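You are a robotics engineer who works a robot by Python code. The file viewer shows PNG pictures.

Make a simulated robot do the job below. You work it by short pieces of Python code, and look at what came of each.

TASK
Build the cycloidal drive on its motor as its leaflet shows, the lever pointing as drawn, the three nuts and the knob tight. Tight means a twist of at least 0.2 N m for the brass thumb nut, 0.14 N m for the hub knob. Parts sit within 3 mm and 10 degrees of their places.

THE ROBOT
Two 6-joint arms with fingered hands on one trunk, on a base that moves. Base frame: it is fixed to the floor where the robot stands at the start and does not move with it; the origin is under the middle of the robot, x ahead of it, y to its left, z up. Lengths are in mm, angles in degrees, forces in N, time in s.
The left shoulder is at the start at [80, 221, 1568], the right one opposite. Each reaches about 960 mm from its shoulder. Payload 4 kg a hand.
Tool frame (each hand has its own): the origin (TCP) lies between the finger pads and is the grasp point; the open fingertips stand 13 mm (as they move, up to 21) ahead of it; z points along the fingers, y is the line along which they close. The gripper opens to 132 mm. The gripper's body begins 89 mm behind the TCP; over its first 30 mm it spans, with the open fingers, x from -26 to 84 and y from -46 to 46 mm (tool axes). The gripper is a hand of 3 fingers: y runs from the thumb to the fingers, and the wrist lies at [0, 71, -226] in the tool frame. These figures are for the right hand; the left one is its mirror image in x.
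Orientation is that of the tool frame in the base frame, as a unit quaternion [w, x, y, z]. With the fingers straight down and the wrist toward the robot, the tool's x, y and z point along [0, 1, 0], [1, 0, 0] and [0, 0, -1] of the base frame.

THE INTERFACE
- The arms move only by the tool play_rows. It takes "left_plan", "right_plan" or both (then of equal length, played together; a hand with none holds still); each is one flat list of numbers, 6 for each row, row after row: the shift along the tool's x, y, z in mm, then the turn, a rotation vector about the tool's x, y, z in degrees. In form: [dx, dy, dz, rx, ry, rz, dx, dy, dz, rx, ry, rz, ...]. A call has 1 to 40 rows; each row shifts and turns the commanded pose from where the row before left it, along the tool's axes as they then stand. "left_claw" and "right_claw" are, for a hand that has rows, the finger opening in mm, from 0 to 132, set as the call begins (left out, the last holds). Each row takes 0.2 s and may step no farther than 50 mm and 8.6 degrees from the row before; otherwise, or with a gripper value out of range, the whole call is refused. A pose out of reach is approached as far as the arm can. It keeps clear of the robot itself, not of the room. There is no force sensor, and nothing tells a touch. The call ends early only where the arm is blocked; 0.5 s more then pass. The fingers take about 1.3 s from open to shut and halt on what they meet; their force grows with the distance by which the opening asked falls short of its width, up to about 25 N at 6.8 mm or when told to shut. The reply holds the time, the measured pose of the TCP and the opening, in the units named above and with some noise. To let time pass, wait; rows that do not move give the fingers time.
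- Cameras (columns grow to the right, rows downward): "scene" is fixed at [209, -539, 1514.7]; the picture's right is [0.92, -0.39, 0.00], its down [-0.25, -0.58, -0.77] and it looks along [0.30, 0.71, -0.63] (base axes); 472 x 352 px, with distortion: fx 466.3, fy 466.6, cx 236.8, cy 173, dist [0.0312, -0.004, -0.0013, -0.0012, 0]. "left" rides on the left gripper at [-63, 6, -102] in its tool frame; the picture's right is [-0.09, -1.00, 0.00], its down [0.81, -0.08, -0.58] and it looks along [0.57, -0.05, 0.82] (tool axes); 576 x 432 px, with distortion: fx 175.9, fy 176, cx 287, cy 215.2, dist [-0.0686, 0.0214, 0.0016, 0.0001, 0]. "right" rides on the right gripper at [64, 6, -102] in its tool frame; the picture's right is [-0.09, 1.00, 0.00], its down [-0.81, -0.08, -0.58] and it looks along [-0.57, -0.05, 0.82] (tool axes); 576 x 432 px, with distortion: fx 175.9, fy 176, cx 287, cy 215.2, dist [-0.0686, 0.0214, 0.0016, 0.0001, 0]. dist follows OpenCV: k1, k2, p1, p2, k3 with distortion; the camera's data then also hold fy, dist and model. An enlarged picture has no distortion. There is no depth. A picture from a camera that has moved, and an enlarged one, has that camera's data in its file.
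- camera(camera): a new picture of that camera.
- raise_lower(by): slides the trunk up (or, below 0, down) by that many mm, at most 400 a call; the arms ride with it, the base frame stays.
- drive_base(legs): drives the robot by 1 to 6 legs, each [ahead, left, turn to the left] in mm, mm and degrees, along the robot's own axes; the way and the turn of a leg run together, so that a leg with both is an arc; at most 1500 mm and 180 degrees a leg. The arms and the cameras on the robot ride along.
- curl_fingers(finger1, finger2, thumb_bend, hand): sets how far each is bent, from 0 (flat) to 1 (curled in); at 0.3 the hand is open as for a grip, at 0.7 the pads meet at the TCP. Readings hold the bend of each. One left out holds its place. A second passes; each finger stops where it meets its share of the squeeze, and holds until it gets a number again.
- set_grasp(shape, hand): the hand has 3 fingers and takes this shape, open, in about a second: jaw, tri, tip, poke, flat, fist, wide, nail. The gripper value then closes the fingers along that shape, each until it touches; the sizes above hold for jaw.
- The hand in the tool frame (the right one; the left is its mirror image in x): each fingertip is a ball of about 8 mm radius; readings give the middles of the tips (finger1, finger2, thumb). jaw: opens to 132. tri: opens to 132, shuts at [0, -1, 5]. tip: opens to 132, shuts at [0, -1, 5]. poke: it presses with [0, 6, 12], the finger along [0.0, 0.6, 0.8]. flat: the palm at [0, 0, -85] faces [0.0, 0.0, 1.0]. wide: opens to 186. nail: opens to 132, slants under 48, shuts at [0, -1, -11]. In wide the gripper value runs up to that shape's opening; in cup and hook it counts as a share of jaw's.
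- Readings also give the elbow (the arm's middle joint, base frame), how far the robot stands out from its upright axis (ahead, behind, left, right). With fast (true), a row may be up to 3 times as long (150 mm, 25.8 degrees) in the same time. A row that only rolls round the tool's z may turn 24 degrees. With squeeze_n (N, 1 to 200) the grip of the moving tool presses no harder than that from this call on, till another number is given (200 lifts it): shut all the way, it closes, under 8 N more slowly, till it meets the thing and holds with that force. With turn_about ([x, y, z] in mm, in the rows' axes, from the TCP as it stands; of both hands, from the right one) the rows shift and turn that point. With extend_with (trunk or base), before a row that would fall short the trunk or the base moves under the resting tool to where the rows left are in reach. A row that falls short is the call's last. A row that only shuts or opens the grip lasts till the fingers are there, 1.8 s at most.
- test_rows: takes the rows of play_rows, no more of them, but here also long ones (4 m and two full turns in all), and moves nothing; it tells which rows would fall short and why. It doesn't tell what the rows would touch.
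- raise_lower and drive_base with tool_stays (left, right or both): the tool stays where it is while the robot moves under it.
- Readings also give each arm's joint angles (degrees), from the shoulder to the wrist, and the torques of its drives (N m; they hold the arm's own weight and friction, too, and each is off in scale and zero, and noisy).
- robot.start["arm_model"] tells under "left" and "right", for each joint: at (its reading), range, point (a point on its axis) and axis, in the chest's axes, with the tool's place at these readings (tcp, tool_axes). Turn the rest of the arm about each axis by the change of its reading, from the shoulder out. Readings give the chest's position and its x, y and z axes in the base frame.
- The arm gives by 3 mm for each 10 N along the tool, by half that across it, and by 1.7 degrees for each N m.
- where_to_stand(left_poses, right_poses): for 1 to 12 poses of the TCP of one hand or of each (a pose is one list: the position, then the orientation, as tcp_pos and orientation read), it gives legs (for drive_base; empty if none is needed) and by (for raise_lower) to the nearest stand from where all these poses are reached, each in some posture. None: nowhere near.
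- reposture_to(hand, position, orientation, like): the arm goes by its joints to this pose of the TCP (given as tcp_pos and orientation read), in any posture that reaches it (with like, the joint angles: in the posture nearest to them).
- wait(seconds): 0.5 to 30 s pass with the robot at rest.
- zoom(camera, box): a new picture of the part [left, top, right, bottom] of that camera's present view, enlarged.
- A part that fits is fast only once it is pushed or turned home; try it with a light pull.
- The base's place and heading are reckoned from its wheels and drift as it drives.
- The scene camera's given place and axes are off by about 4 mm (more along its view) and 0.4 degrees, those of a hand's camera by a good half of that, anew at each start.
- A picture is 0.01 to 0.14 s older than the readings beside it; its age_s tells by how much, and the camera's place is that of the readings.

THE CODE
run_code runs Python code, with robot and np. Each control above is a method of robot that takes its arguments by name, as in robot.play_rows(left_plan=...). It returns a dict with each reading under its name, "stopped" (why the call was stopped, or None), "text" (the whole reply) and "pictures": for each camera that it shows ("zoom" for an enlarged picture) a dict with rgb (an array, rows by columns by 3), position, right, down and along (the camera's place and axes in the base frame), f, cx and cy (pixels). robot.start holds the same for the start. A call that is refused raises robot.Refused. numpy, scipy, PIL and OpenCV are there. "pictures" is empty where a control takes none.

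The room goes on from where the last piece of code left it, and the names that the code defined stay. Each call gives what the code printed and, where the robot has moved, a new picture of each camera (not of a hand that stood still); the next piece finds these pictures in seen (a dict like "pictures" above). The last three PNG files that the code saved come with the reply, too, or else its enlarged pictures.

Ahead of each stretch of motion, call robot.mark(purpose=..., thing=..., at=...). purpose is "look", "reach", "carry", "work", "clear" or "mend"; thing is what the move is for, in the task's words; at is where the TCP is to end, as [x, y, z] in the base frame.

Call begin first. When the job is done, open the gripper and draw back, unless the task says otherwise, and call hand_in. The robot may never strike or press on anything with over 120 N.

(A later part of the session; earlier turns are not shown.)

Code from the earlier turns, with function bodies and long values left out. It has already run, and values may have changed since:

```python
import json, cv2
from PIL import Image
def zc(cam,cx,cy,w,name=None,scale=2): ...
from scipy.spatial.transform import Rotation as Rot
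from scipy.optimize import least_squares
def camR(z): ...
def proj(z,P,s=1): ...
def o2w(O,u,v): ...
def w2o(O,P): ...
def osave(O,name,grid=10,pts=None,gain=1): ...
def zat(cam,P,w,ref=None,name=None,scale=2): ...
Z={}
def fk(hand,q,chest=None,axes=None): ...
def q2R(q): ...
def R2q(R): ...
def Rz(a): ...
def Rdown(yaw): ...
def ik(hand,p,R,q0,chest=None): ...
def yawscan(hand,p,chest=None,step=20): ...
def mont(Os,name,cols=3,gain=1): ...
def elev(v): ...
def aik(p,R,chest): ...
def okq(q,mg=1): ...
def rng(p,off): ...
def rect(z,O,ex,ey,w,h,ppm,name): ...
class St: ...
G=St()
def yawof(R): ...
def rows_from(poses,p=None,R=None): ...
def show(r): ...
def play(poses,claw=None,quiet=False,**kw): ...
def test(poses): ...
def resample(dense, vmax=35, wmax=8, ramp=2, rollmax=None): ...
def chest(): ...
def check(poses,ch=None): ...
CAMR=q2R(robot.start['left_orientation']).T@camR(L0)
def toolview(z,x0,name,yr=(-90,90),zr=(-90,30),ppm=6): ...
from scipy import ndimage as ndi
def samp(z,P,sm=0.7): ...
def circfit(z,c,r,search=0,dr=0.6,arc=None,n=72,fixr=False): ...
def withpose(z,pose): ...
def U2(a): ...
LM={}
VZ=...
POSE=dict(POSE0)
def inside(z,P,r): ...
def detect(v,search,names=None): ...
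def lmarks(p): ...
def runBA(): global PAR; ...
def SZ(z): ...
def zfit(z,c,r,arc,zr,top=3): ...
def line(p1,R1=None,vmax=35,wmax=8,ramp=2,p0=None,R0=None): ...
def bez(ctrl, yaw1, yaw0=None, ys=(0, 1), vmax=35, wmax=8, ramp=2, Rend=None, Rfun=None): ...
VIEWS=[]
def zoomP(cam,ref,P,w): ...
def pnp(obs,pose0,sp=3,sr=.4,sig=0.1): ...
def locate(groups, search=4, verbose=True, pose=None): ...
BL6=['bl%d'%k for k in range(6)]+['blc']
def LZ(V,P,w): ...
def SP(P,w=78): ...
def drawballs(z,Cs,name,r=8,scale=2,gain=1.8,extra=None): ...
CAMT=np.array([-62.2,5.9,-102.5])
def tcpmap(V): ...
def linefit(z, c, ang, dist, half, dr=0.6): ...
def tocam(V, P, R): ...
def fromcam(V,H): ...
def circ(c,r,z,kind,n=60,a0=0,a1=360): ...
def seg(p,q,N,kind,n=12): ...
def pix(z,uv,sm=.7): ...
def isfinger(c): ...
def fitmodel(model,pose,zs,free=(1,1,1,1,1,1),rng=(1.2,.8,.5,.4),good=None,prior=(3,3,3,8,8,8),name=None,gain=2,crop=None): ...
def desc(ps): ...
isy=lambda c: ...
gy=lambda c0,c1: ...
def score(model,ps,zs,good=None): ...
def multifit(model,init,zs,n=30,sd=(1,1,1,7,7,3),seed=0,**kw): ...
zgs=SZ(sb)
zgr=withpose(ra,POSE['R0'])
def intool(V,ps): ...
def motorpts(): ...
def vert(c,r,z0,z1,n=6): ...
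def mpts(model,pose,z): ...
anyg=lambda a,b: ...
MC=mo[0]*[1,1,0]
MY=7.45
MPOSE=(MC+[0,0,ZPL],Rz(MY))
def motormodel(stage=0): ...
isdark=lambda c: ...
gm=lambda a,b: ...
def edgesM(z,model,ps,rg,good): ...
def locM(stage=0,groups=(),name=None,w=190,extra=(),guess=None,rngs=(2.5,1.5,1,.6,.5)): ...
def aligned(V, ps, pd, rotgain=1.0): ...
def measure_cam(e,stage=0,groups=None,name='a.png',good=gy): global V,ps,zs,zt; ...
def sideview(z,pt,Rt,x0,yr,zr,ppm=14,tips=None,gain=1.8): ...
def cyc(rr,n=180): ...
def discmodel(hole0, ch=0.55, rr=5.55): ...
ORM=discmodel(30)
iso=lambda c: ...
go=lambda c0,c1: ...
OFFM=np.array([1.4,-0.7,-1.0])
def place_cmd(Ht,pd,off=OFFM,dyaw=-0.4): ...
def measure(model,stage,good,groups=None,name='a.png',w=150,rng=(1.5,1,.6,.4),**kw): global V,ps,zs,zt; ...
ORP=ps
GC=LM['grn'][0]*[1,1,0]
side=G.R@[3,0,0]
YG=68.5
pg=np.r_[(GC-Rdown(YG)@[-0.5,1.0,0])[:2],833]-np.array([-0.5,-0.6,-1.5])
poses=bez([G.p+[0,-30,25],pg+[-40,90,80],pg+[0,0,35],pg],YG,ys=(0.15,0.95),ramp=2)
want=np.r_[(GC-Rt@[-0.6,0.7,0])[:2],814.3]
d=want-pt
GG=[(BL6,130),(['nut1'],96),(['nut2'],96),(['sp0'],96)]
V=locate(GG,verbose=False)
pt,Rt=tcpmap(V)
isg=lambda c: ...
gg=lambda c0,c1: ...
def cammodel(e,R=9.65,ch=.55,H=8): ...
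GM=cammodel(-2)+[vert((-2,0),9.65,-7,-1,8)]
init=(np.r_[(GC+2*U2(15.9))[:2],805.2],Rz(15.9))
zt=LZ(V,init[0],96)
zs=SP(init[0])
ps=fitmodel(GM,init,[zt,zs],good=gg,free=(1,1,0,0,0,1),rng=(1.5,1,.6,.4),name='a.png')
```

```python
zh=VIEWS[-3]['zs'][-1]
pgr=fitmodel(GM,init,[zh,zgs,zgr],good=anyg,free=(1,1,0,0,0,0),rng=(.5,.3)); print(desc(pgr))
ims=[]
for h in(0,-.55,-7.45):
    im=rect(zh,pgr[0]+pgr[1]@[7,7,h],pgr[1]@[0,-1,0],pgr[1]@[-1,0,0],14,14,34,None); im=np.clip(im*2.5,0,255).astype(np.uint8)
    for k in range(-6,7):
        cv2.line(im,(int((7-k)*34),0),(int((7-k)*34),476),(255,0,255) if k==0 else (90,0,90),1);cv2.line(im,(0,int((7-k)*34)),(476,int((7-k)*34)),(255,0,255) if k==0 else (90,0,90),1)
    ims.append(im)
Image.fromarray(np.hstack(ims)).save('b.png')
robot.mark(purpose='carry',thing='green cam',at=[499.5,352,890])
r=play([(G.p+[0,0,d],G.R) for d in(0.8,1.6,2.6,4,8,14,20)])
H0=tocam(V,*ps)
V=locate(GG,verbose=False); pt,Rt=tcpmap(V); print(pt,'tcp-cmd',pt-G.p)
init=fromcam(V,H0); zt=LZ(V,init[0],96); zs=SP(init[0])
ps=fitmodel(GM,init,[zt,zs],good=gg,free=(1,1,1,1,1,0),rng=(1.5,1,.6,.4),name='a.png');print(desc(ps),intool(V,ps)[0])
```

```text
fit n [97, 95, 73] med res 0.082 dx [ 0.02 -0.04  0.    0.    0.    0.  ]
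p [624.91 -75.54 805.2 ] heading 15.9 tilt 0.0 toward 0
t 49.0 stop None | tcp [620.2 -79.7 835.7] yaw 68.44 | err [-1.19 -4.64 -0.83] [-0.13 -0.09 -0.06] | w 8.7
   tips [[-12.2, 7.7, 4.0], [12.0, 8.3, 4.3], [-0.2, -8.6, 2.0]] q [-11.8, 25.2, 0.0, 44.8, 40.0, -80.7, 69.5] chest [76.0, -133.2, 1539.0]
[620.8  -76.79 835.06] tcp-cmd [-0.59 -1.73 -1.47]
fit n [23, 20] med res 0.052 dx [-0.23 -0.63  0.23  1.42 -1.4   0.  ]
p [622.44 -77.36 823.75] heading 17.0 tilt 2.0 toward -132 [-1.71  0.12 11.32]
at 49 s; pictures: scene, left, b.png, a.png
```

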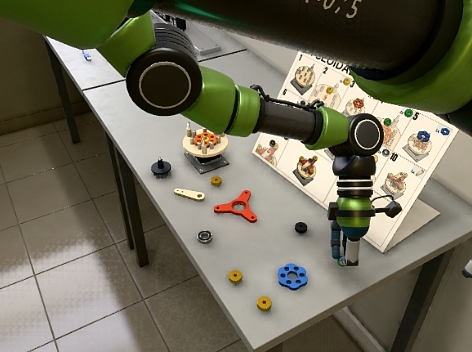

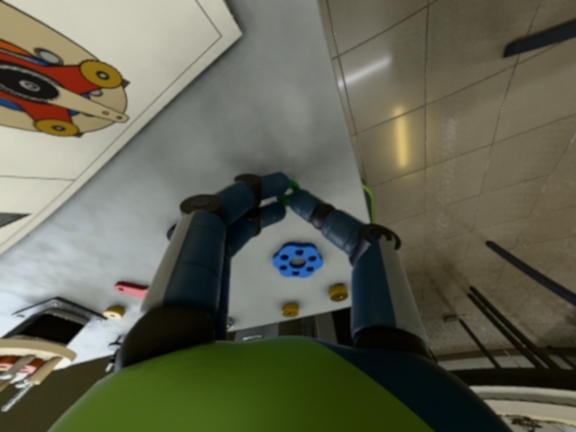

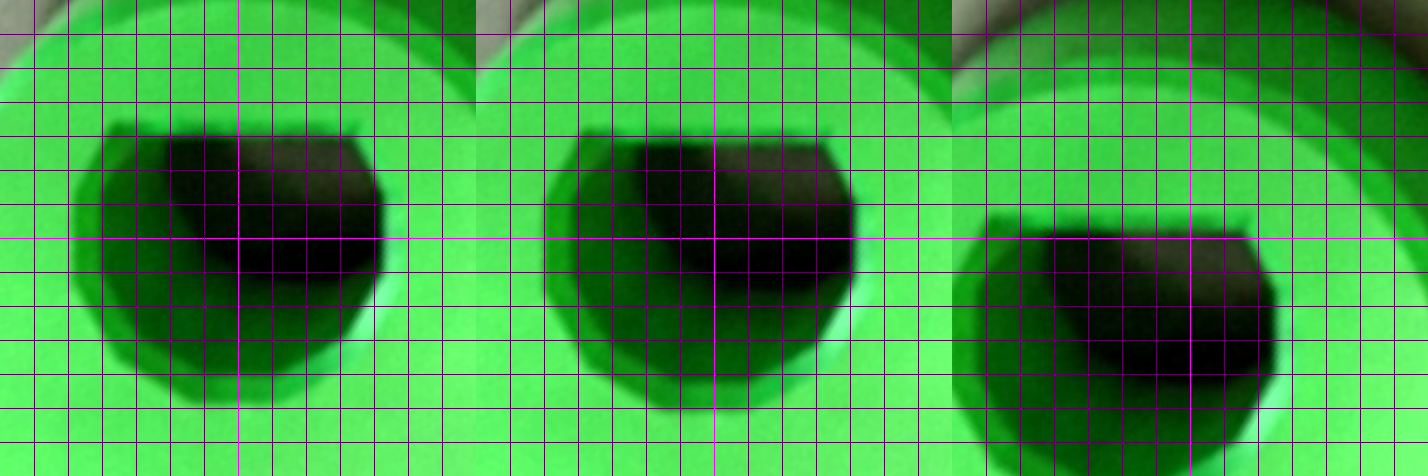

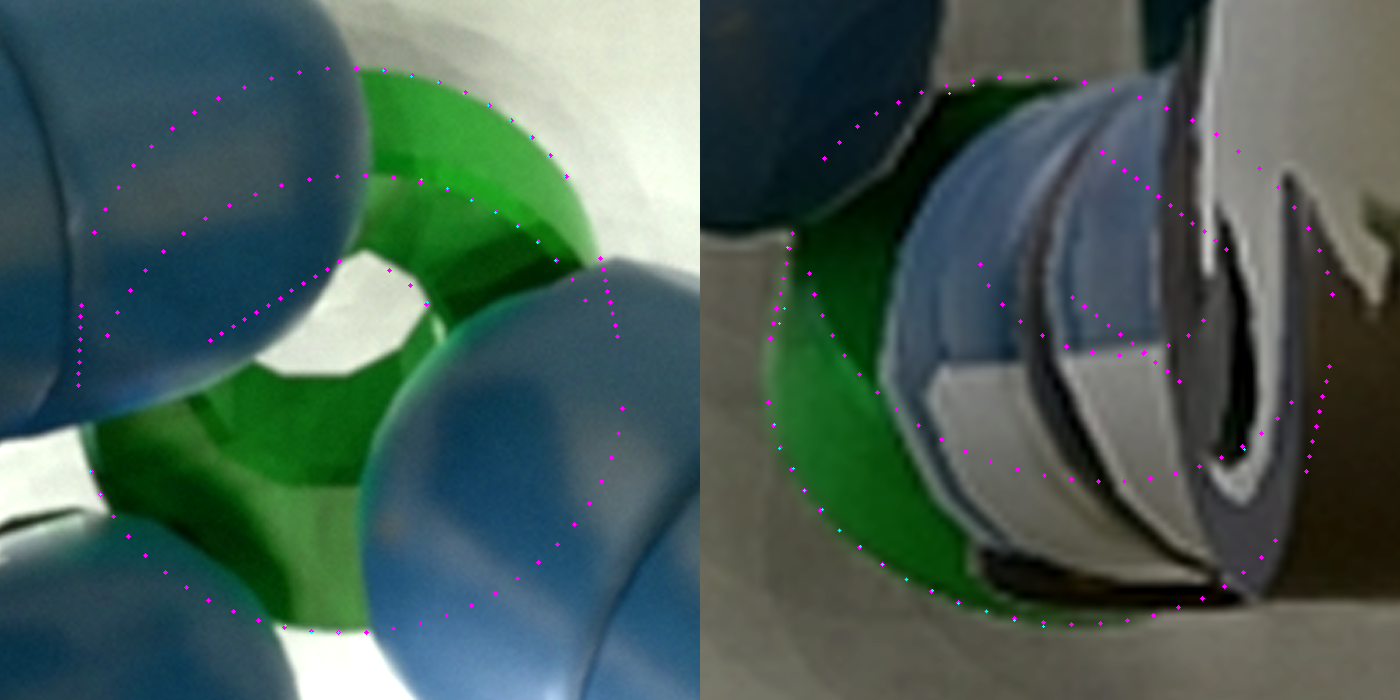

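```python
def cammodel(e,R=9.65,ch=.55,H=8):
    m=[circ((e,0),R,-ch,'back'),circ((e,0),R-ch,0,'front'),circ((e,0),R,-H+ch,'front'),vert((e,0),R,-7,-1,8)]
    for a,d,h in [(0,2.75,2.7)]+[(a,4.25,.85) for a in range(60,301,30)]:
        n=U2(a);t=U2(a+90);k=10 if a==0 else 6
        m+=[seg(n*d-t*h+[0,0,-ch],n*d+t*h+[0,0,-ch],n,'front',k),seg(n*d-t*h+[0,0,-H+ch],n*d+t*h+[0,0,-H+ch],-n,'front',k),seg(n*(d+.6)-t*h,n*(d+.6)+t*h,-n,'front',k)]
    return m
GM=cammodel(-2)
ps=multifit(GM,ps,[zt,zs],n=12,sd=(.3,.3,.3,2,2,4),good=gg,rng=(.8,.5,.4,.3,.3),name='a.png');print(desc(ps),intool(V,ps)[0])
HELD=tocam(V,*ps); Ht=intool(V,ps)
```

```text
21.6 p [622.48 -77.45 823.62] heading 13.5 tilt 1.1 toward -94
21.5 p [622.48 -77.46 823.64] heading 13.3 tilt 1.1 toward -100
21.5 p [622.49 -77.49 823.68] heading 12.9 tilt 1.3 toward -101
21.5 p [622.49 -77.48 823.67] heading 12.7 tilt 1.2 toward -100
fit n [65, 24] med res 0.029 dx [ 0.01 -0.03  0.05  0.19 -0.13 -0.58]
p [622.49 -77.48 823.67] heading 12.9 tilt 1.3 toward -100 [-1.8   0.02 11.4 ]
at 49 s; pictures: a.png
```

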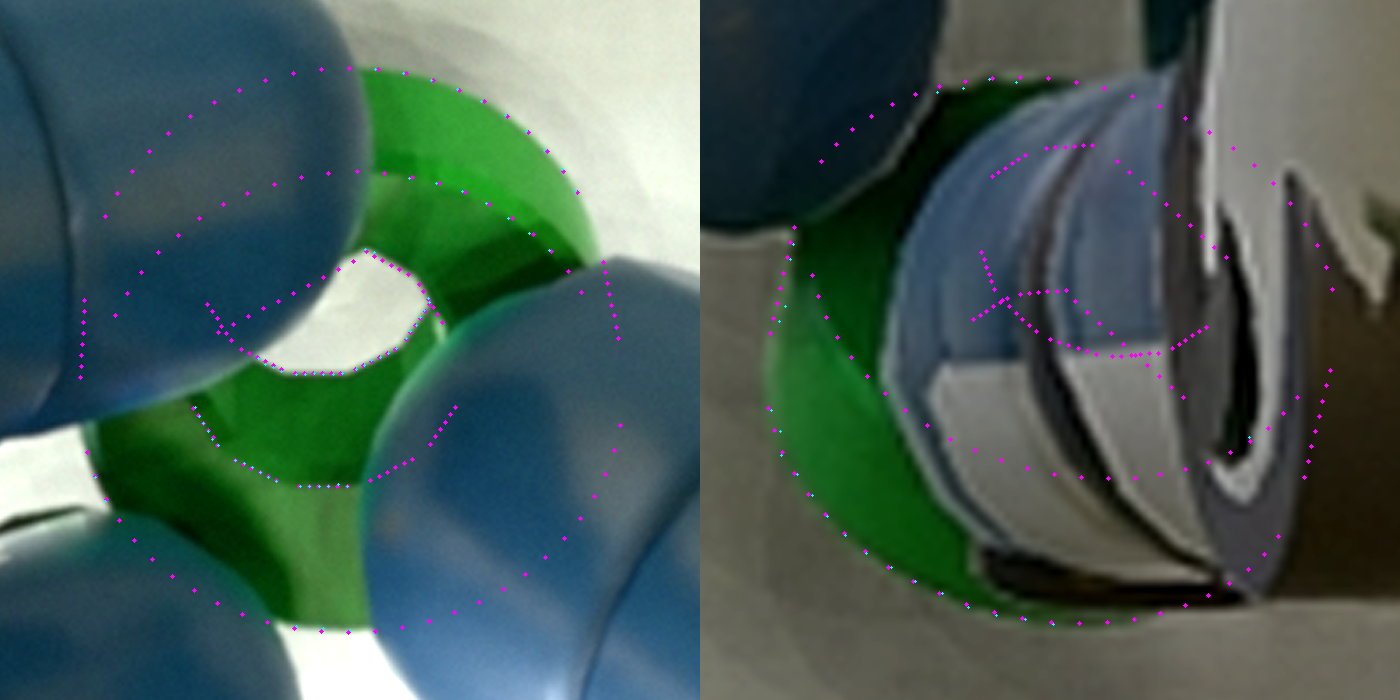

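```python
pd=(MC+[0,0,869.5+5+8],Rz(MY-90))
tgt,R1=place_cmd(Ht,pd,off=np.array([1.0,-0.5,-1.6])); print(tgt,yawof(R1),R1[:,2])
for c1,ys in [([-90,40,30],(0.05,0.55)),([-90,40,30],(0.1,0.7)),([-110,30,20],(0.05,0.5))]:
    poses=bez([G.p+[0,0,15],G.p+c1,tgt+[20,-150,25],tgt+[5,-20,55],tgt+[0,0,30],tgt],yawof(R1),ys=ys,vmax=30,ramp=3,Rend=R1); print(check(poses))
```

```text
[499.59 353.36 895.48] -26.780498692821688 [-0.03  0.   -1.  ]
23 rows; q min [ -11.   10.    0.   46.  -35. -126.  -61.] max [ 29.  24.   0.  80.  40. -82.  70.] jump 12.0
False
20 rows; q min [ -11.   11.    0.   46.  -35. -128.  -61.] max [ 29.  24.   0.  79.  40. -82.  71.] jump 13.0
False
24 rows; q min [ -11.   10.    0.   46.  -35. -124.  -61.] max [ 29.  24.   0.  80.  40. -82.  70.] jump 12.0
False
at 49 s; pictures: none, as the robot has not moved
```

```python
def lean(poses,amp,centre,width):
    out=[]
    for p,R in poses:
        az=np.degrees(np.arctan2(p[1]-90,p[0]-150)); rho=(yawof(R)-az-centre+180)%360-180
        t=amp*np.cos(np.pi/2*np.clip(rho/width,-1,1))**2
        out.append((p,R@Rot.from_euler('x',-t,degrees=True).as_matrix()))
    return out
dense=bez([G.p+[0,0,20],G.p+[-40,40,40],tgt+[30,-150,25],tgt+[5,-20,55],tgt+[0,0,30],tgt],yawof(R1),ys=(0.05,0.7),vmax=3,wmax=.8,ramp=0,Rend=R1)
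poses=resample([(G.p,G.R)]+lean(dense,20,0,60),vmax=32,ramp=2); print(check(poses)); test(poses)
print(np.abs(rows_from(poses)).max(0), Rot.from_matrix(poses[-1][1]@R1.T).magnitude())
for p,R in poses: print(p,np.linalg.norm((p-tgt)[:2]).round(0),round(yawof(R)),R[:,2])
```

```text
20 rows; q min [ -11.    2.    0.   47.  -35. -120.  -61.] max [ 29.  24.   0.  90.  40. -83.  70.] jump 13.0
False
20 rows; left hand would fall short: row 12, 13, 14, 15 (row 12: joint 5 at its end (1 is at the shoulder); short by 14.0 mm and 4.0 degrees; another posture of the arm reaches the last pose; with extend_with the robot looks for a place from which the rows are in reach)
left fingertips at the last pose, as now bent (base frame): [[502.0, 337.0, 889.0], [513.0, 359.0, 889.0], [492.0, 356.0, 892.0]]
[28.26 19.02 14.12  5.05  2.42  7.6 ] 1.9188949249072365e-16
[618.61 -71.11 845.09] 441.0 68 [-0. -0. -1.]
[611.13 -56.85 854.4 ] 425.0 63 [-0. -0. -1.]
[602.3  -36.11 862.77] 403.0 56 [-0. -0. -1.]
[594.29 -14.68 869.67] 380.0 48 [-0. -0. -1.]
[586.74   7.38 875.91] 357.0 41 [ 0.01  0.   -1.  ]
[579.96  28.53 881.38] 335.0 34 [ 0.05  0.03 -1.  ]
[573.86  48.56 886.25] 314.0 27 [ 0.12  0.06 -0.99]
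[568.    68.61 890.86] 293.0 21 [ 0.2   0.07 -0.98]
[561.91  90.25 895.59] 270.0 15 [ 0.27  0.07 -0.96]
[555.15 115.24 900.77] 245.0 8 [ 0.32  0.04 -0.95]
[547.96 142.81 906.13] 216.0 0 [ 0.31 -0.   -0.95]
[541.35 169.05 910.88] 189.0 -6 [ 0.25 -0.03 -0.97]
[535.25 194.04 915.04] 163.0 -12 [ 0.17 -0.04 -0.98]
[528.91 220.76 919.01] 136.0 -18 [ 0.08 -0.03 -1.  ]
[522.13 250.19 922.61] 106.0 -23 [ 0.01 -0.01 -1.  ]
[515.5  279.77 925.01] 75.0 -26 [-0.02  0.   -1.  ]
[509.02 309.47 925.18] 45.0 -27 [-0.02  0.   -1.  ]
[502.81 338.52 919.45] 15.0 -27 [-0.03  0.   -1.  ]
[499.91 351.97 905.47] 1.0 -27 [-0.03  0.   -1.  ]
[499.59 353.36 895.48] 0.0 -27 [-0.03  0.   -1.  ]
at 49 s; pictures: scene
```

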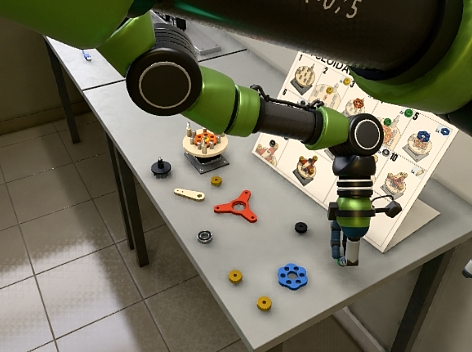

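```python
def autolean(dense,lim=-110.5,ch=None):
    ch=chest() if ch is None else ch; need=[]
    for p,R in dense:
        t=0
        while t<40:
            q=aik(p,R@Rot.from_euler('x',-t,degrees=True).as_matrix(),ch)
            if q is not None and q[5]>=lim: break
            t+=1
        need.append(t)
    need=np.array(need,float);n=len(need);k=max(3,n//8)
    sm=ndi.gaussian_filter1d(ndi.maximum_filter1d(need,k),k/2,mode='constant')*1.1
    s=np.linspace(0,1,n); sm*=np.clip(np.minimum(s,1-s)/0.12,0,1)
    return [(p,R@Rot.from_euler('x',-t,degrees=True).as_matrix()) for (p,R),t in zip(dense,sm)]
dense=bez([G.p+[0,0,20],G.p+[-30,40,15],tgt+[50,-150,-15],tgt+[10,-20,55],tgt+[0,0,30],tgt],yawof(R1),ys=(0.05,0.65),vmax=3,wmax=.8,ramp=0,Rend=R1)
poses=resample([(G.p,G.R)]+autolean(dense),vmax=32,ramp=2); print(check(poses)); test(poses)
print(np.abs(rows_from(poses)).max(0), Rot.from_matrix(poses[-1][1]@R1.T).magnitude())
for p,R in poses: print(p,np.linalg.norm((p-tgt)[:2]).round(0),round(yawof(R)),R[:,2])
```

```text
20 rows; q min [ -10.    3.    0.   47.  -35. -110.  -62.] max [ 29.  25.   0.  87.  39. -83.  69.] jump 13.0
True
20 rows; every row is in reach
left fingertips at the last pose, as now bent (base frame): [[502.0, 337.0, 890.0], [513.0, 359.0, 890.0], [492.0, 356.0, 892.0]]
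[28.94 20.04 11.64  7.62  2.64  7.82] 3.495671141715494e-16
[618.65 -69.75 844.31] 440.0 68 [-0. -0. -1.]
[613.39 -56.63 849.  ] 425.0 63 [-0. -0. -1.]
[607.08 -38.12 853.06] 406.0 55 [ 0. -0. -1.]
[601.14 -19.02 856.62] 386.0 47 [ 0.01  0.01 -1.  ]
[595.58  -0.03 860.02] 366.0 40 [ 0.04  0.03 -1.  ]
[590.52  17.98 863.23] 347.0 33 [ 0.11  0.07 -0.99]
[585.55  36.12 866.51] 329.0 26 [ 0.18  0.09 -0.98]
[580.22  56.08 870.2 ] 308.0 20 [ 0.25  0.09 -0.96]
[574.29  78.63 874.47] 285.0 12 [ 0.3   0.06 -0.95]
[567.83 103.61 879.34] 259.0 5 [ 0.33  0.02 -0.94]
[560.84 130.87 884.82] 231.0 -3 [ 0.34 -0.02 -0.94]
[553.31 160.34 890.88] 200.0 -11 [ 0.33 -0.07 -0.94]
[545.71 190.03 897.09] 170.0 -18 [ 0.31 -0.11 -0.94]
[538.05 219.71 903.27] 139.0 -23 [ 0.28 -0.13 -0.95]
[530.26 249.4  909.26] 108.0 -26 [ 0.25 -0.13 -0.96]
[522.25 279.14 914.68] 78.0 -27 [ 0.21 -0.11 -0.97]
[513.96 308.67 918.55] 47.0 -27 [ 0.16 -0.09 -0.98]
[505.46 336.79 917.66] 18.0 -27 [ 0.05 -0.03 -1.  ]
[500.24 351.84 905.71] 2.0 -27 [-0.01 -0.   -1.  ]
[499.59 353.36 895.48] 0.0 -27 [-0.03  0.   -1.  ]
at 49 s; pictures: scene
```

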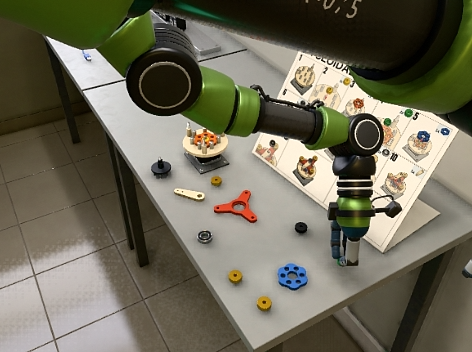

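```python
r=play(poses)
def orange_extra():
    R=MPOSE[1].T@ORP[1];t=MPOSE[1].T@(ORP[0]-MPOSE[0])
    return [dict(P=t+e['P']@R.T,T=e['T']@R.T,N=e['N']@R.T,kind=e['kind']) for e in ORM[3:]]
V=locM(1,[(['nut3'],96)],name='b.png',extra=orange_extra())
init=fromcam(V,HELD); zt=LZ(V,init[0]+[0,0,-4],96); zs=SP(init[0])
ps=fitmodel(GM,init,[zt,zs],good=gg,rng=(1,.6,.4,.3),name='a.png'); print(desc(ps),'in tool',intool(V,ps)[0]);print('bottom of hole - shaft',ps[0]-8*ps[1][:,2]-MC)
```

```text
t 53.4 stop None | tcp [498.3 350.8 891.5] yaw -27.08 | err [-1.29 -2.56 -3.98] [-0.1   0.01 -0.29] | w 8.7
   tips [[-12.2, 7.7, 4.0], [12.0, 8.3, 4.3], [-0.2, -8.6, 2.0]] q [28.9, 15.1, 0.0, 69.6, -34.8, -107.6, -60.0] chest [75.3, -130.8, 1537.7]
locM n 170 med 0.080 far 1 0.11 | tcp [500.9  352.58 891.24] tcp-cmd [ 1.31 -0.79 -4.24] rot [-0.11  0.04 -0.44]
fit n [56, 43] med res 0.049 dx [ 0.23 -0.1  -0.5  -0.05  0.17 -3.05]
p [500.03 350.9  879.36] heading -85.6 tilt 0.3 toward 36 in tool [-1.78  0.28 11.89]
bottom of hole - shaft [  0.5   -0.43 871.36]
at 53 s; pictures: scene, left, b.png, a.png
```

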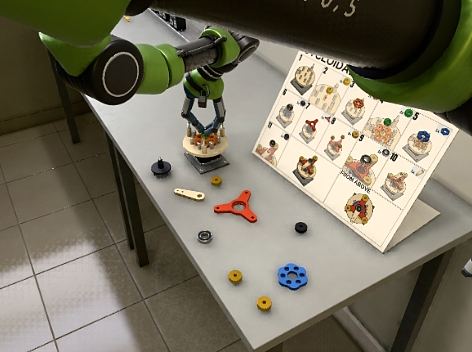

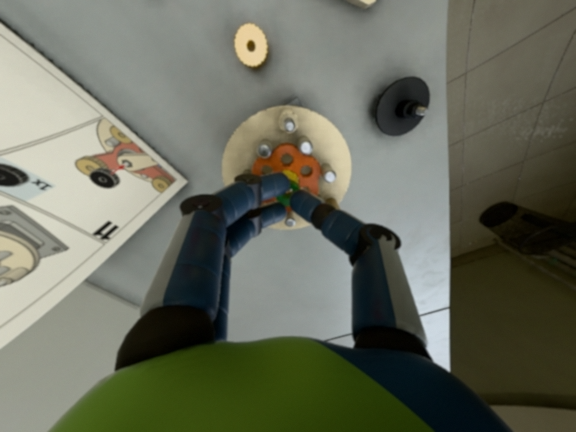

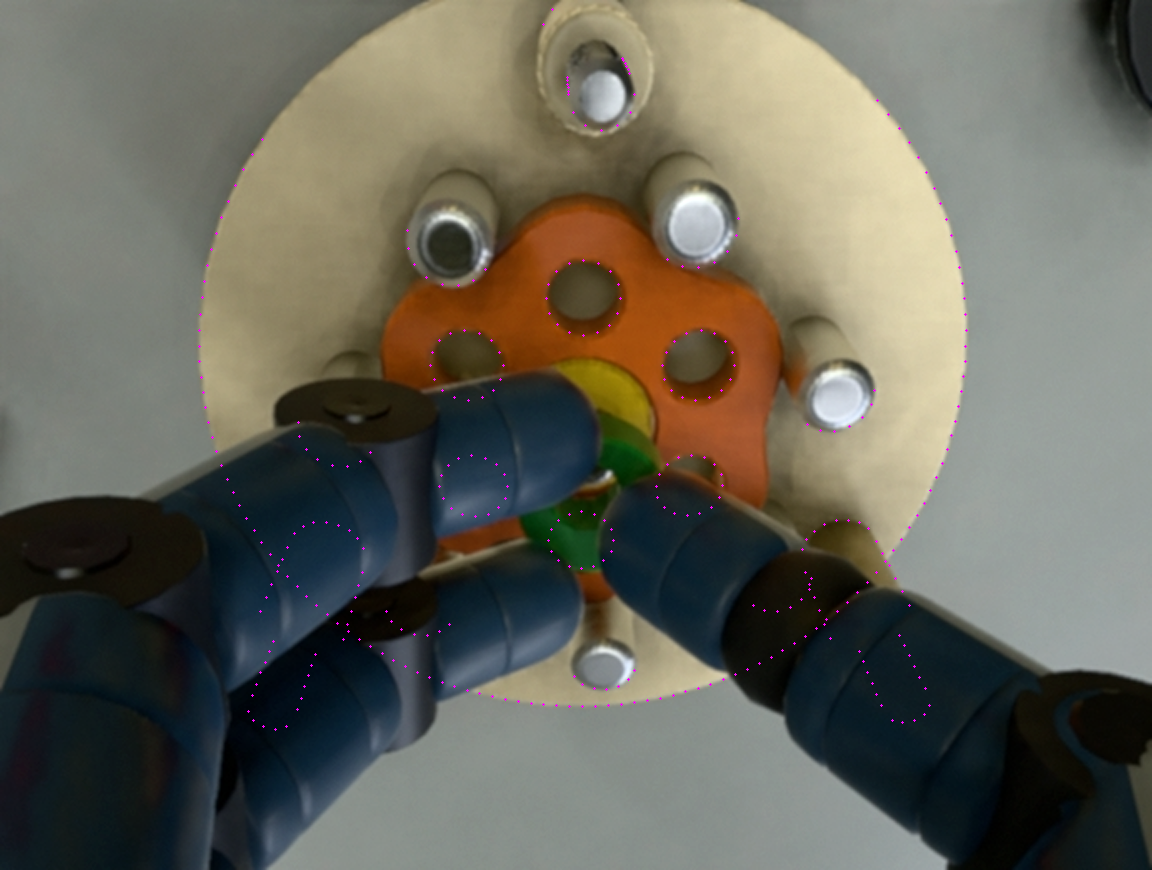

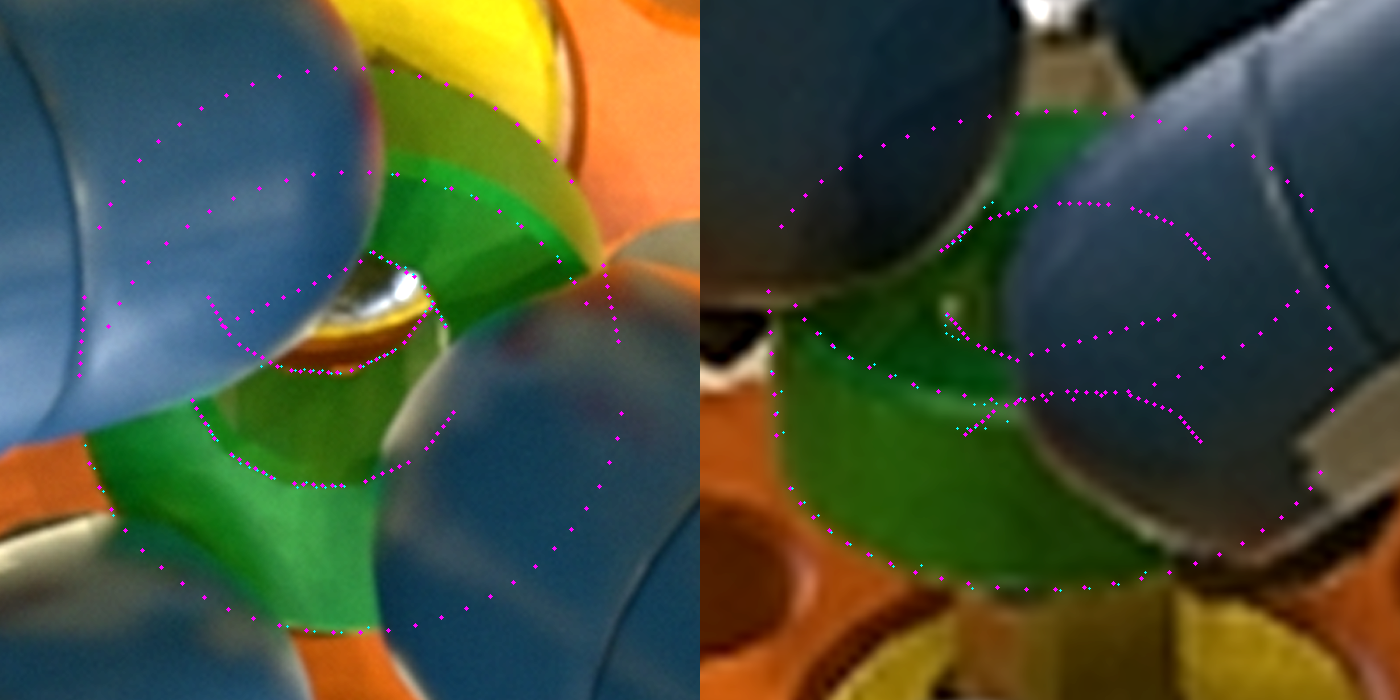

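```python
_mp2=mpts
def mpts(model,pose,z): return _mp2(z.get('mdl',model),pose,z)
zs['mdl']=GM[:4]
gg2=lambda c0,c1:~(isfinger(c0)|isfinger(c1))
for a in(-4,0,4):
    p2=fitmodel(GM,(ps[0],Rz(a)@ps[1]),[zt,zs],good=gg2,rng=(.6,.4,.3,.3,.25,.25),name='a.png'); print(desc(p2),p2[0]-8*p2[1][:,2]-MC)
print(desc(init))
zh=zc('left',402,105,96,'b.png'); Z['hubL']=withpose(zh,V['pose'])
```

```text
fit n [71, 43] med res 0.054 dx [ 0.02  0.    0.   -0.01  0.36  5.59]
p [500.05 350.9  879.36] heading -84.1 tilt 0.6 toward 18 [  0.47  -0.43 871.36]
fit n [72, 42] med res 0.050 dx [-0.   -0.03  0.08 -0.03  0.33  1.5 ]
p [500.02 350.87 879.44] heading -84.1 tilt 0.6 toward 20 [  0.45  -0.47 871.44]
fit n [69, 42] med res 0.042 dx [ 0.02 -0.03  0.02  0.05  0.48 -2.49]
p [500.05 350.87 879.38] heading -84.1 tilt 0.7 toward 9 [  0.46  -0.45 871.38]
p [499.8  351.   879.86] heading -82.6 tilt 0.1 toward 72
at 53 s; pictures: a.png, b.png
```

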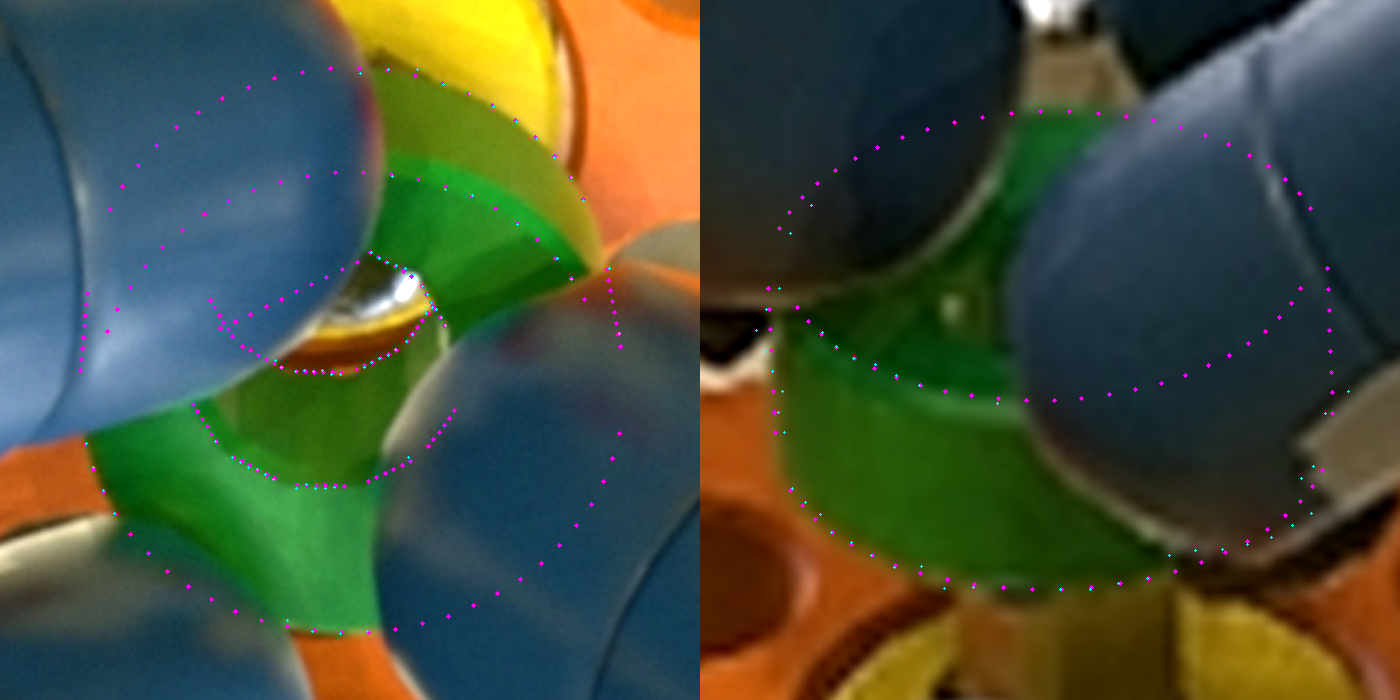

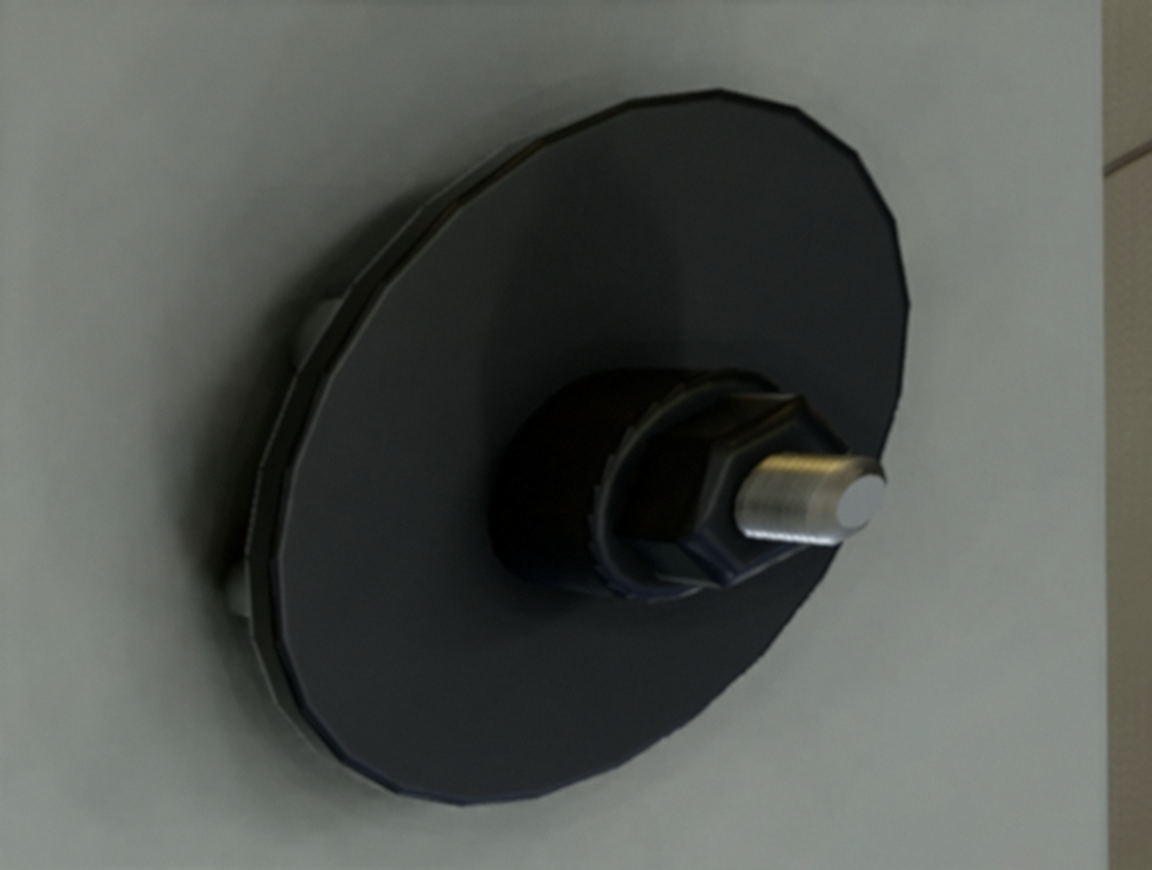

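```python
ps=p2; HELD=tocam(V,*ps)
pn,Rn=aligned(V,ps,(MC+[0,0,879.0],Rz(MY-90)),0.9); print(pn-G.p)
r=play([(pn+[0,0,-d],Rn) for d in(0,0.7,1.7,3,5)],quiet=True)
V=locM(1,[(['nut3'],96)],extra=orange_extra())
init=fromcam(V,HELD); zt=LZ(V,init[0]+[0,0,-4],96); zs=SP(init[0]); zs['mdl']=GM[:4]
ps=fitmodel(GM[:4],init,[zt,zs],good=gg2,free=(1,1,1,1,1,0),rng=(1,.6,.4,.3),name='a.png'); print(desc(ps),'in tool',intool(V,ps)[0]);print('bottom of hole - shaft',ps[0]-8*ps[1][:,2]-MC)
```

```text
[-0.73  0.43 -0.37]
locM n 170 med 0.078 far 1 0.03 | tcp [502.07 354.31 888.76] tcp-cmd [ 3.2   0.51 -1.35] rot [ 0.13  0.05 -0.45]
fit n [30, 39] med res 0.069 dx [ 0.08 -0.06  0.03 -0.09  0.56  0.  ]
p [501.47 352.6  876.91] heading -82.7 tilt 0.7 toward -12 in tool [-1.81  0.41 11.85]
bottom of hole - shaft [  1.88   1.31 868.91]
at 55 s; pictures: scene, a.png
```

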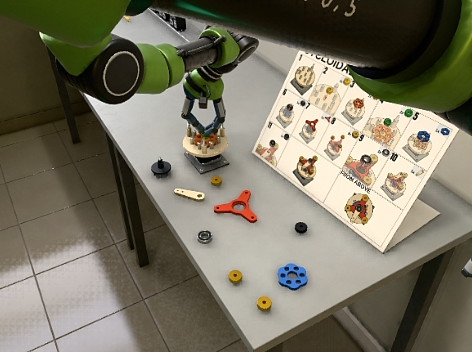

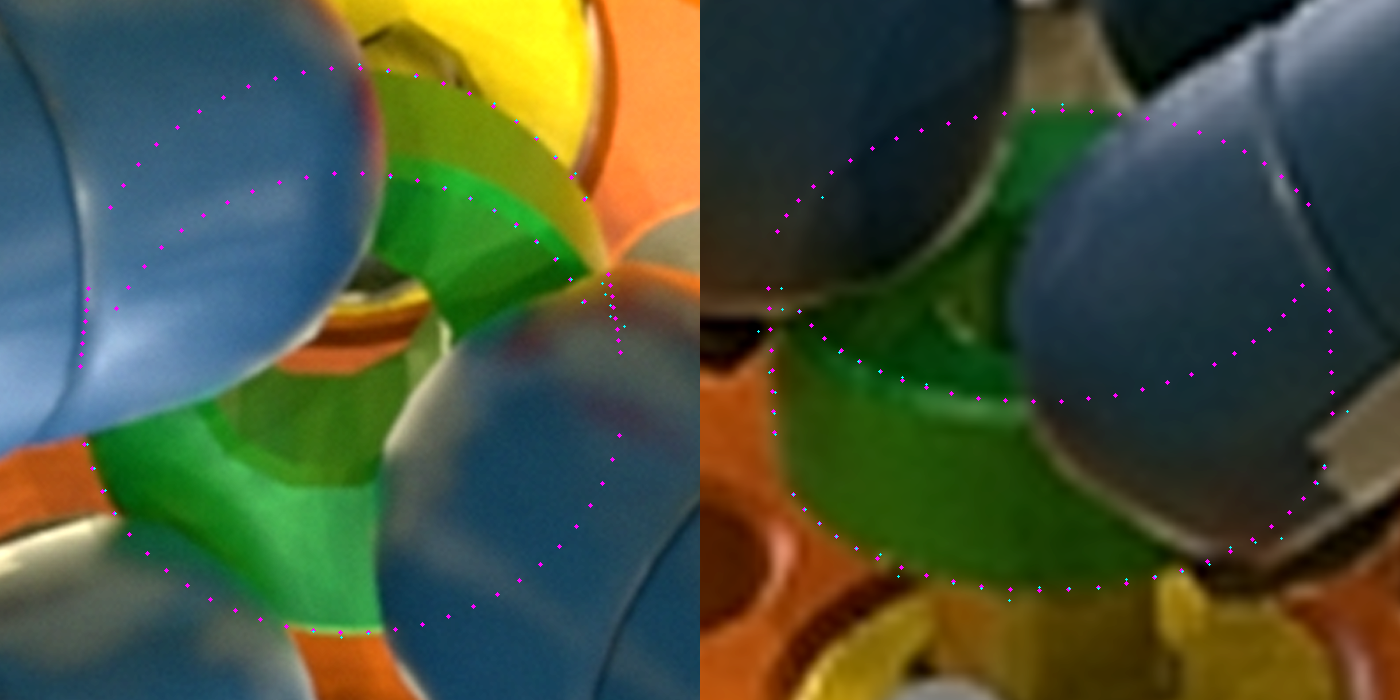

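```python
show(G.last); print(G.last['left_joint torques'])
robot.mark(purpose='mend',thing='green cam',at=(G.p+[-1.9,-1.3,2]).tolist())
p0=G.p+[-1.9,-1.3,0]
r=play([(G.p+[0,0,2.2],G.R),(p0+[0,0,2.8],G.R),(p0+[0,0,2.0],G.R)])
def mgreen():
    global V,ps,zt,zs
    V=locM(1,[(['nut3'],96)],extra=orange_extra())
    init=fromcam(V,HELD); zt=LZ(V,init[0]+[0,0,-4],96); zs=SP(init[0]); zs['mdl']=GM[:4]
    ps=fitmodel(GM[:4],init,[zt,zs],good=gg2,free=(1,1,1,1,1,0),rng=(1,.6,.4,.3),name='a.png'); print(desc(ps),'in tool',intool(V,ps)[0]);print('bottom of hole - shaft',ps[0]-8*ps[1][:,2]-MC)
mgreen()
```

```text
t 54.6 stop None | tcp [499.3 352.8 888.9] yaw -25.58 | err [ 0.43 -1.   -1.21] [ 0.08 -0.02 -0.22] | w 8.7
   tips [[-12.2, 7.7, 4.0], [12.0, 8.3, 4.3], [-0.2, -8.6, 2.0]] q [29.2, 15.4, 0.0, 68.9, -34.2, -107.4, -58.4] chest [75.3, -130.9, 1537.7]
[1.08, 9.07, 0.15, 5.07, -0.18, 0.13, -0.19]
t 55.6 stop None | tcp [497.6 351.9 890.9] yaw -25.58 | err [ 0.63 -0.6  -1.21] [ 0.08 -0.02 -0.22] | w 8.7
   tips [[-12.2, 7.7, 4.0], [12.0, 8.3, 4.3], [-0.2, -8.6, 2.0]] q [29.1, 14.9, 0.0, 69.8, -34.2, -107.7, -58.5] chest [75.3, -130.8, 1537.7]
locM n 140 med 0.108 far 1 1.38 | tcp [499.68 352.17 889.78] tcp-cmd [ 2.71 -0.33 -2.33] rot [ 0.35 -0.68 -1.92]
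fit n [22, 37] med res 0.105 dx [-0.45 -1.21  1.51  0.21 -6.65  0.  ]
p [498.66 349.37 879.4 ] heading -84.2 tilt 7.3 toward -175 in tool [-3.05  0.46 10.35]
bottom of hole - shaft [  0.18  -1.84 871.46]
at 56 s; pictures: scene, a.png
```

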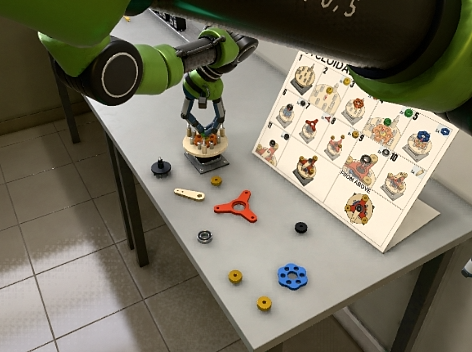

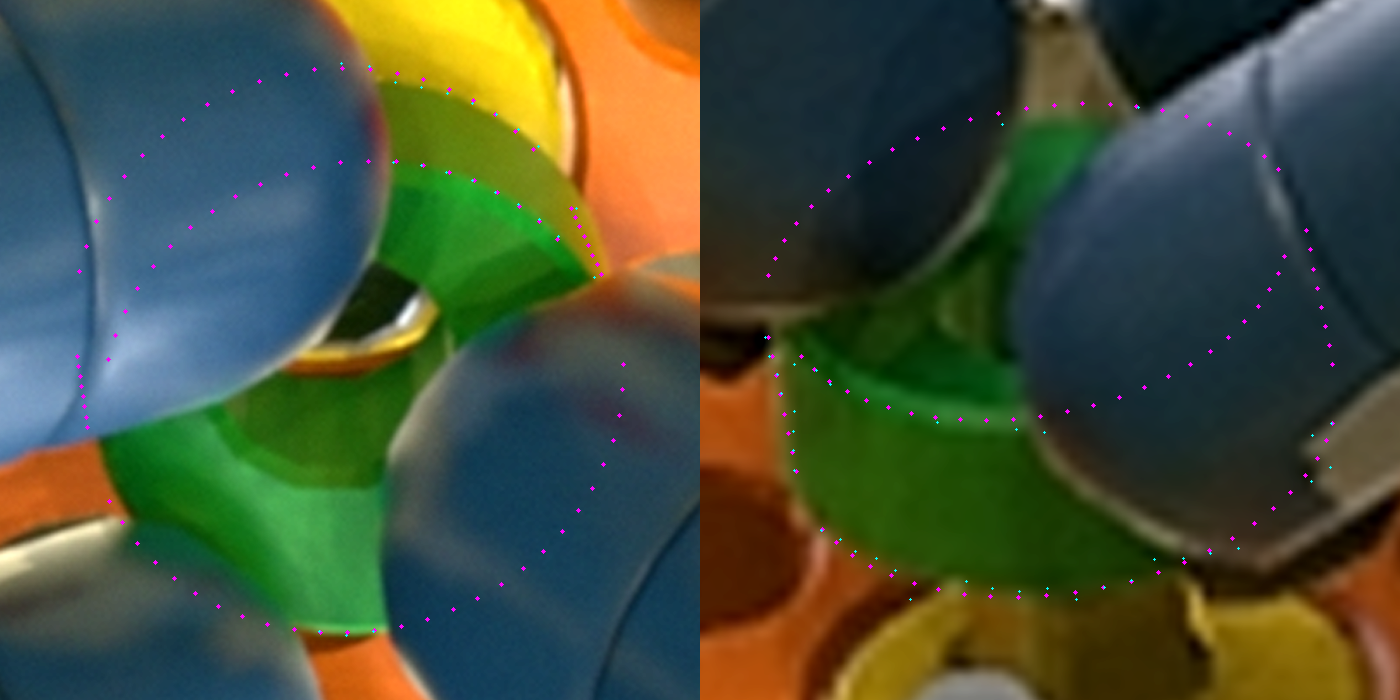

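```python
VIEWS.pop()
def locM(stage=0,groups=(),name=None,w=190,extra=(),rngs=(1.5,1,.6,.5),verbose=True):
    ref=robot.camera(camera='left')['pictures']['left']; pose0=(np.array(ref['position'],float),camR(ref))
    Rc=Rz(-0.35)@G.R@CAMR; pose1=((pose0[0]+G.p+OFFM+G.R@CAMT)/2,Rc)
    z=zoomP('left',withpose(ref,pose1),MC+[0,0,862],w); model=motormodel(stage)+list(extra)
    def po(x): return pose1[0]+x[:3],Rot.from_rotvec(np.radians(x[3:])).as_matrix()@pose1[1]
    # coarse search over the camera's place
    P,T=mpts(model,MPOSE,withpose(z,pose1));Pw=MPOSE[0]+P@MPOSE[1].T;Tw=T@MPOSE[1].T
    zz=withpose(z,pose1);uv=proj(zz,Pw);t=proj(zz,Pw+Tw*.1)-uv;t/=np.linalg.norm(t,axis=1)[:,None];nn=np.c_[-t[:,1],t[:,0]]
    def sc(x,sm):
        uv=proj(withpose(z,po(x)),Pw);a=pix(z,uv+nn*sm,sm);b=pix(z,uv-nn*sm,sm)
        return (np.sqrt(np.minimum(np.linalg.norm(a-b,axis=1),40))*gm(a,b)).sum()
    pix(z,uv,1.5);pix(z,uv,.8)
    A=pose1[1];cand=[np.r_[A@[a,b,c],0,0,0] for a in np.arange(-4,4.1,.5) for b in np.arange(-4,4.1,.5) for c in(-2.5,0,2.5)]
    x=max(cand,key=lambda x:sc(x,1.5))
    zs=[];names=[]
    for ns,ww in groups: zs.append(zoomP('left',ref,np.mean([LM[n][0] for n in ns],0),ww)); names+=ns
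    obs={}
    for i,rg in enumerate(rngs):
        Pw,e,n,ppm=edgesM(withpose(z,po(x)),model,MPOSE,rg,gm)
        if names and i in(1,3):
            VZ['cur']=zs;POSE['cur']=po(x);obs=detect('cur',3 if i==1 else .6,names);obs={k:o for k,o in obs.items() if o['res']<0.2 and abs(o['r']-LM[k][1])<0.6}
        def f(y):
            p,R=po(y);res=[((proj(withpose(z,(p,R)),Pw)-e)*n).sum(1)/ppm/.12]
            for k,o in obs.items():
                Q=(LM[k][0]-p)@R;res.append((Q[:2]/Q[2]-o['xy'])*Q[2]/.2)
            r=np.concatenate(res); r=np.sign(r)*np.sqrt(1.44*np.log1p(r*r/1.44))
            return np.r_[r,y[:3]/2.5,y[3:]/.25]
        s=least_squares(f,x);x=s.x
    V=dict(pose=po(x),pose0=pose0,cmd=(G.p.copy(),G.R.copy()),r=G.last,ref=withpose(ref,po(x)),zw=withpose(z,po(x)));VIEWS.append(V)
    pt,Rt=tcpmap(V)
    if verbose: print('locM n',len(Pw),'med %.3f'%(np.median(abs(s.fun[:len(Pw)]))*.12),'far',len(obs),'%.2f'%(np.median(abs(s.fun[len(Pw):-6]))*.2 if obs else 0),'| tcp',pt,'tcp-cmd',pt-G.p,'rot',np.degrees(Rot.from_matrix(Rt@G.R.T).as_rotvec()))
    if name:
        P,_=mpts(model,MPOSE,V['zw']);drawballs(V['zw'],[],name,gain=1.2,extra=MPOSE[0]+P@MPOSE[1].T)
    return V
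mgreen()
```

```text
locM n 167 med 0.081 far 1 0.10 | tcp [500.34 352.53 889.89] tcp-cmd [ 3.37  0.03 -2.23] rot [ 0.04  0.02 -0.39]
fit n [29, 34] med res 0.076 dx [-0.5  -0.54  0.6   2.33 -6.05  0.  ]
p [499.17 350.32 878.61] heading -82.6 tilt 6.5 toward -158 in tool [-2.5   0.09 11.27]
bottom of hole - shaft [  0.51  -0.65 870.66]
at 56 s; pictures: a.png
```

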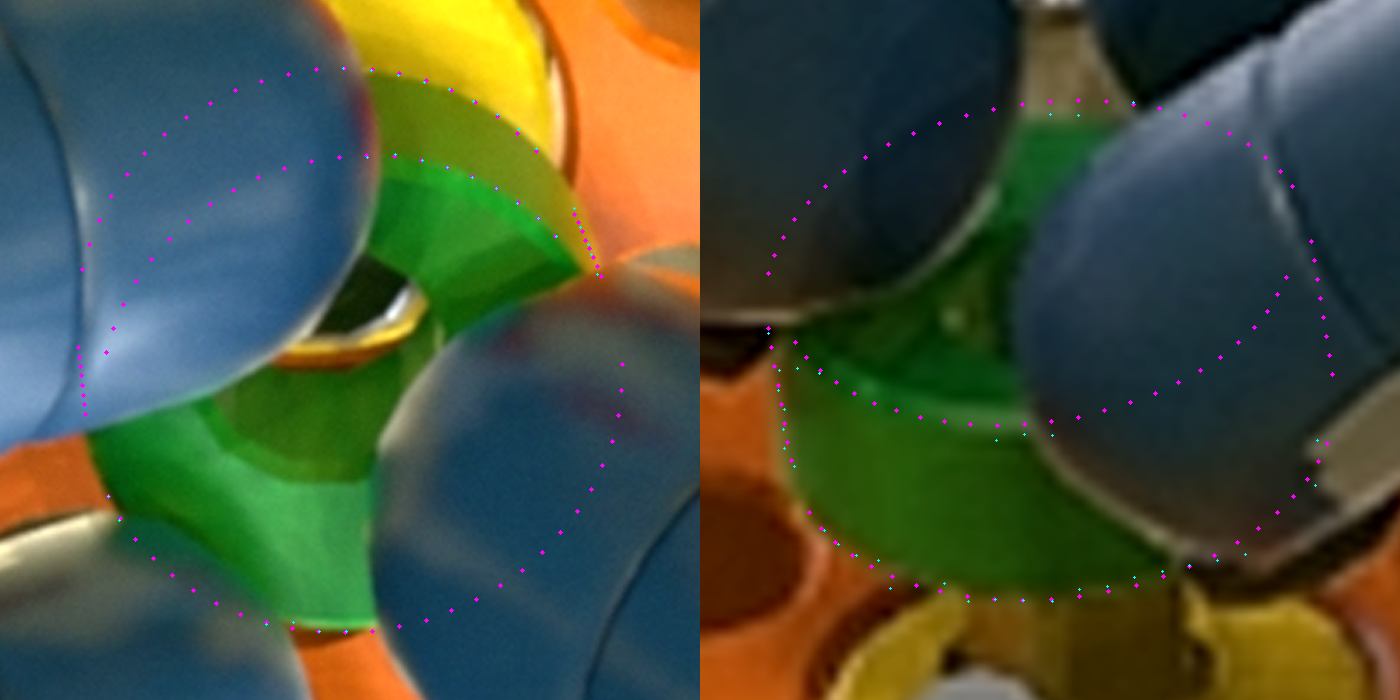

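```python
init=fromcam(V,HELD); print(desc(init),init[0]-8*init[1][:,2]-MC)
ps=fitmodel(GM,init,[zt,zs],good=gg2,rng=(.3,.3,.25),name='a.png'); print(desc(ps),'in tool',intool(V,ps)[0]);print('bottom of hole - shaft',ps[0]-8*ps[1][:,2]-MC)
```

```text
p [499.67 350.86 878.01] heading -82.7 tilt 0.2 toward -68 [  0.16  -0.43 870.01]
fit n [77, 36] med res 0.061 dx [-0.05  0.06  0.06 -1.04 -0.53 -0.67]
p [499.61 350.92 878.06] heading -83.3 tilt 1.0 toward 118 in tool [-1.76  0.24 11.82]
bottom of hole - shaft [  0.18  -0.51 870.06]
at 56 s; pictures: a.png
```

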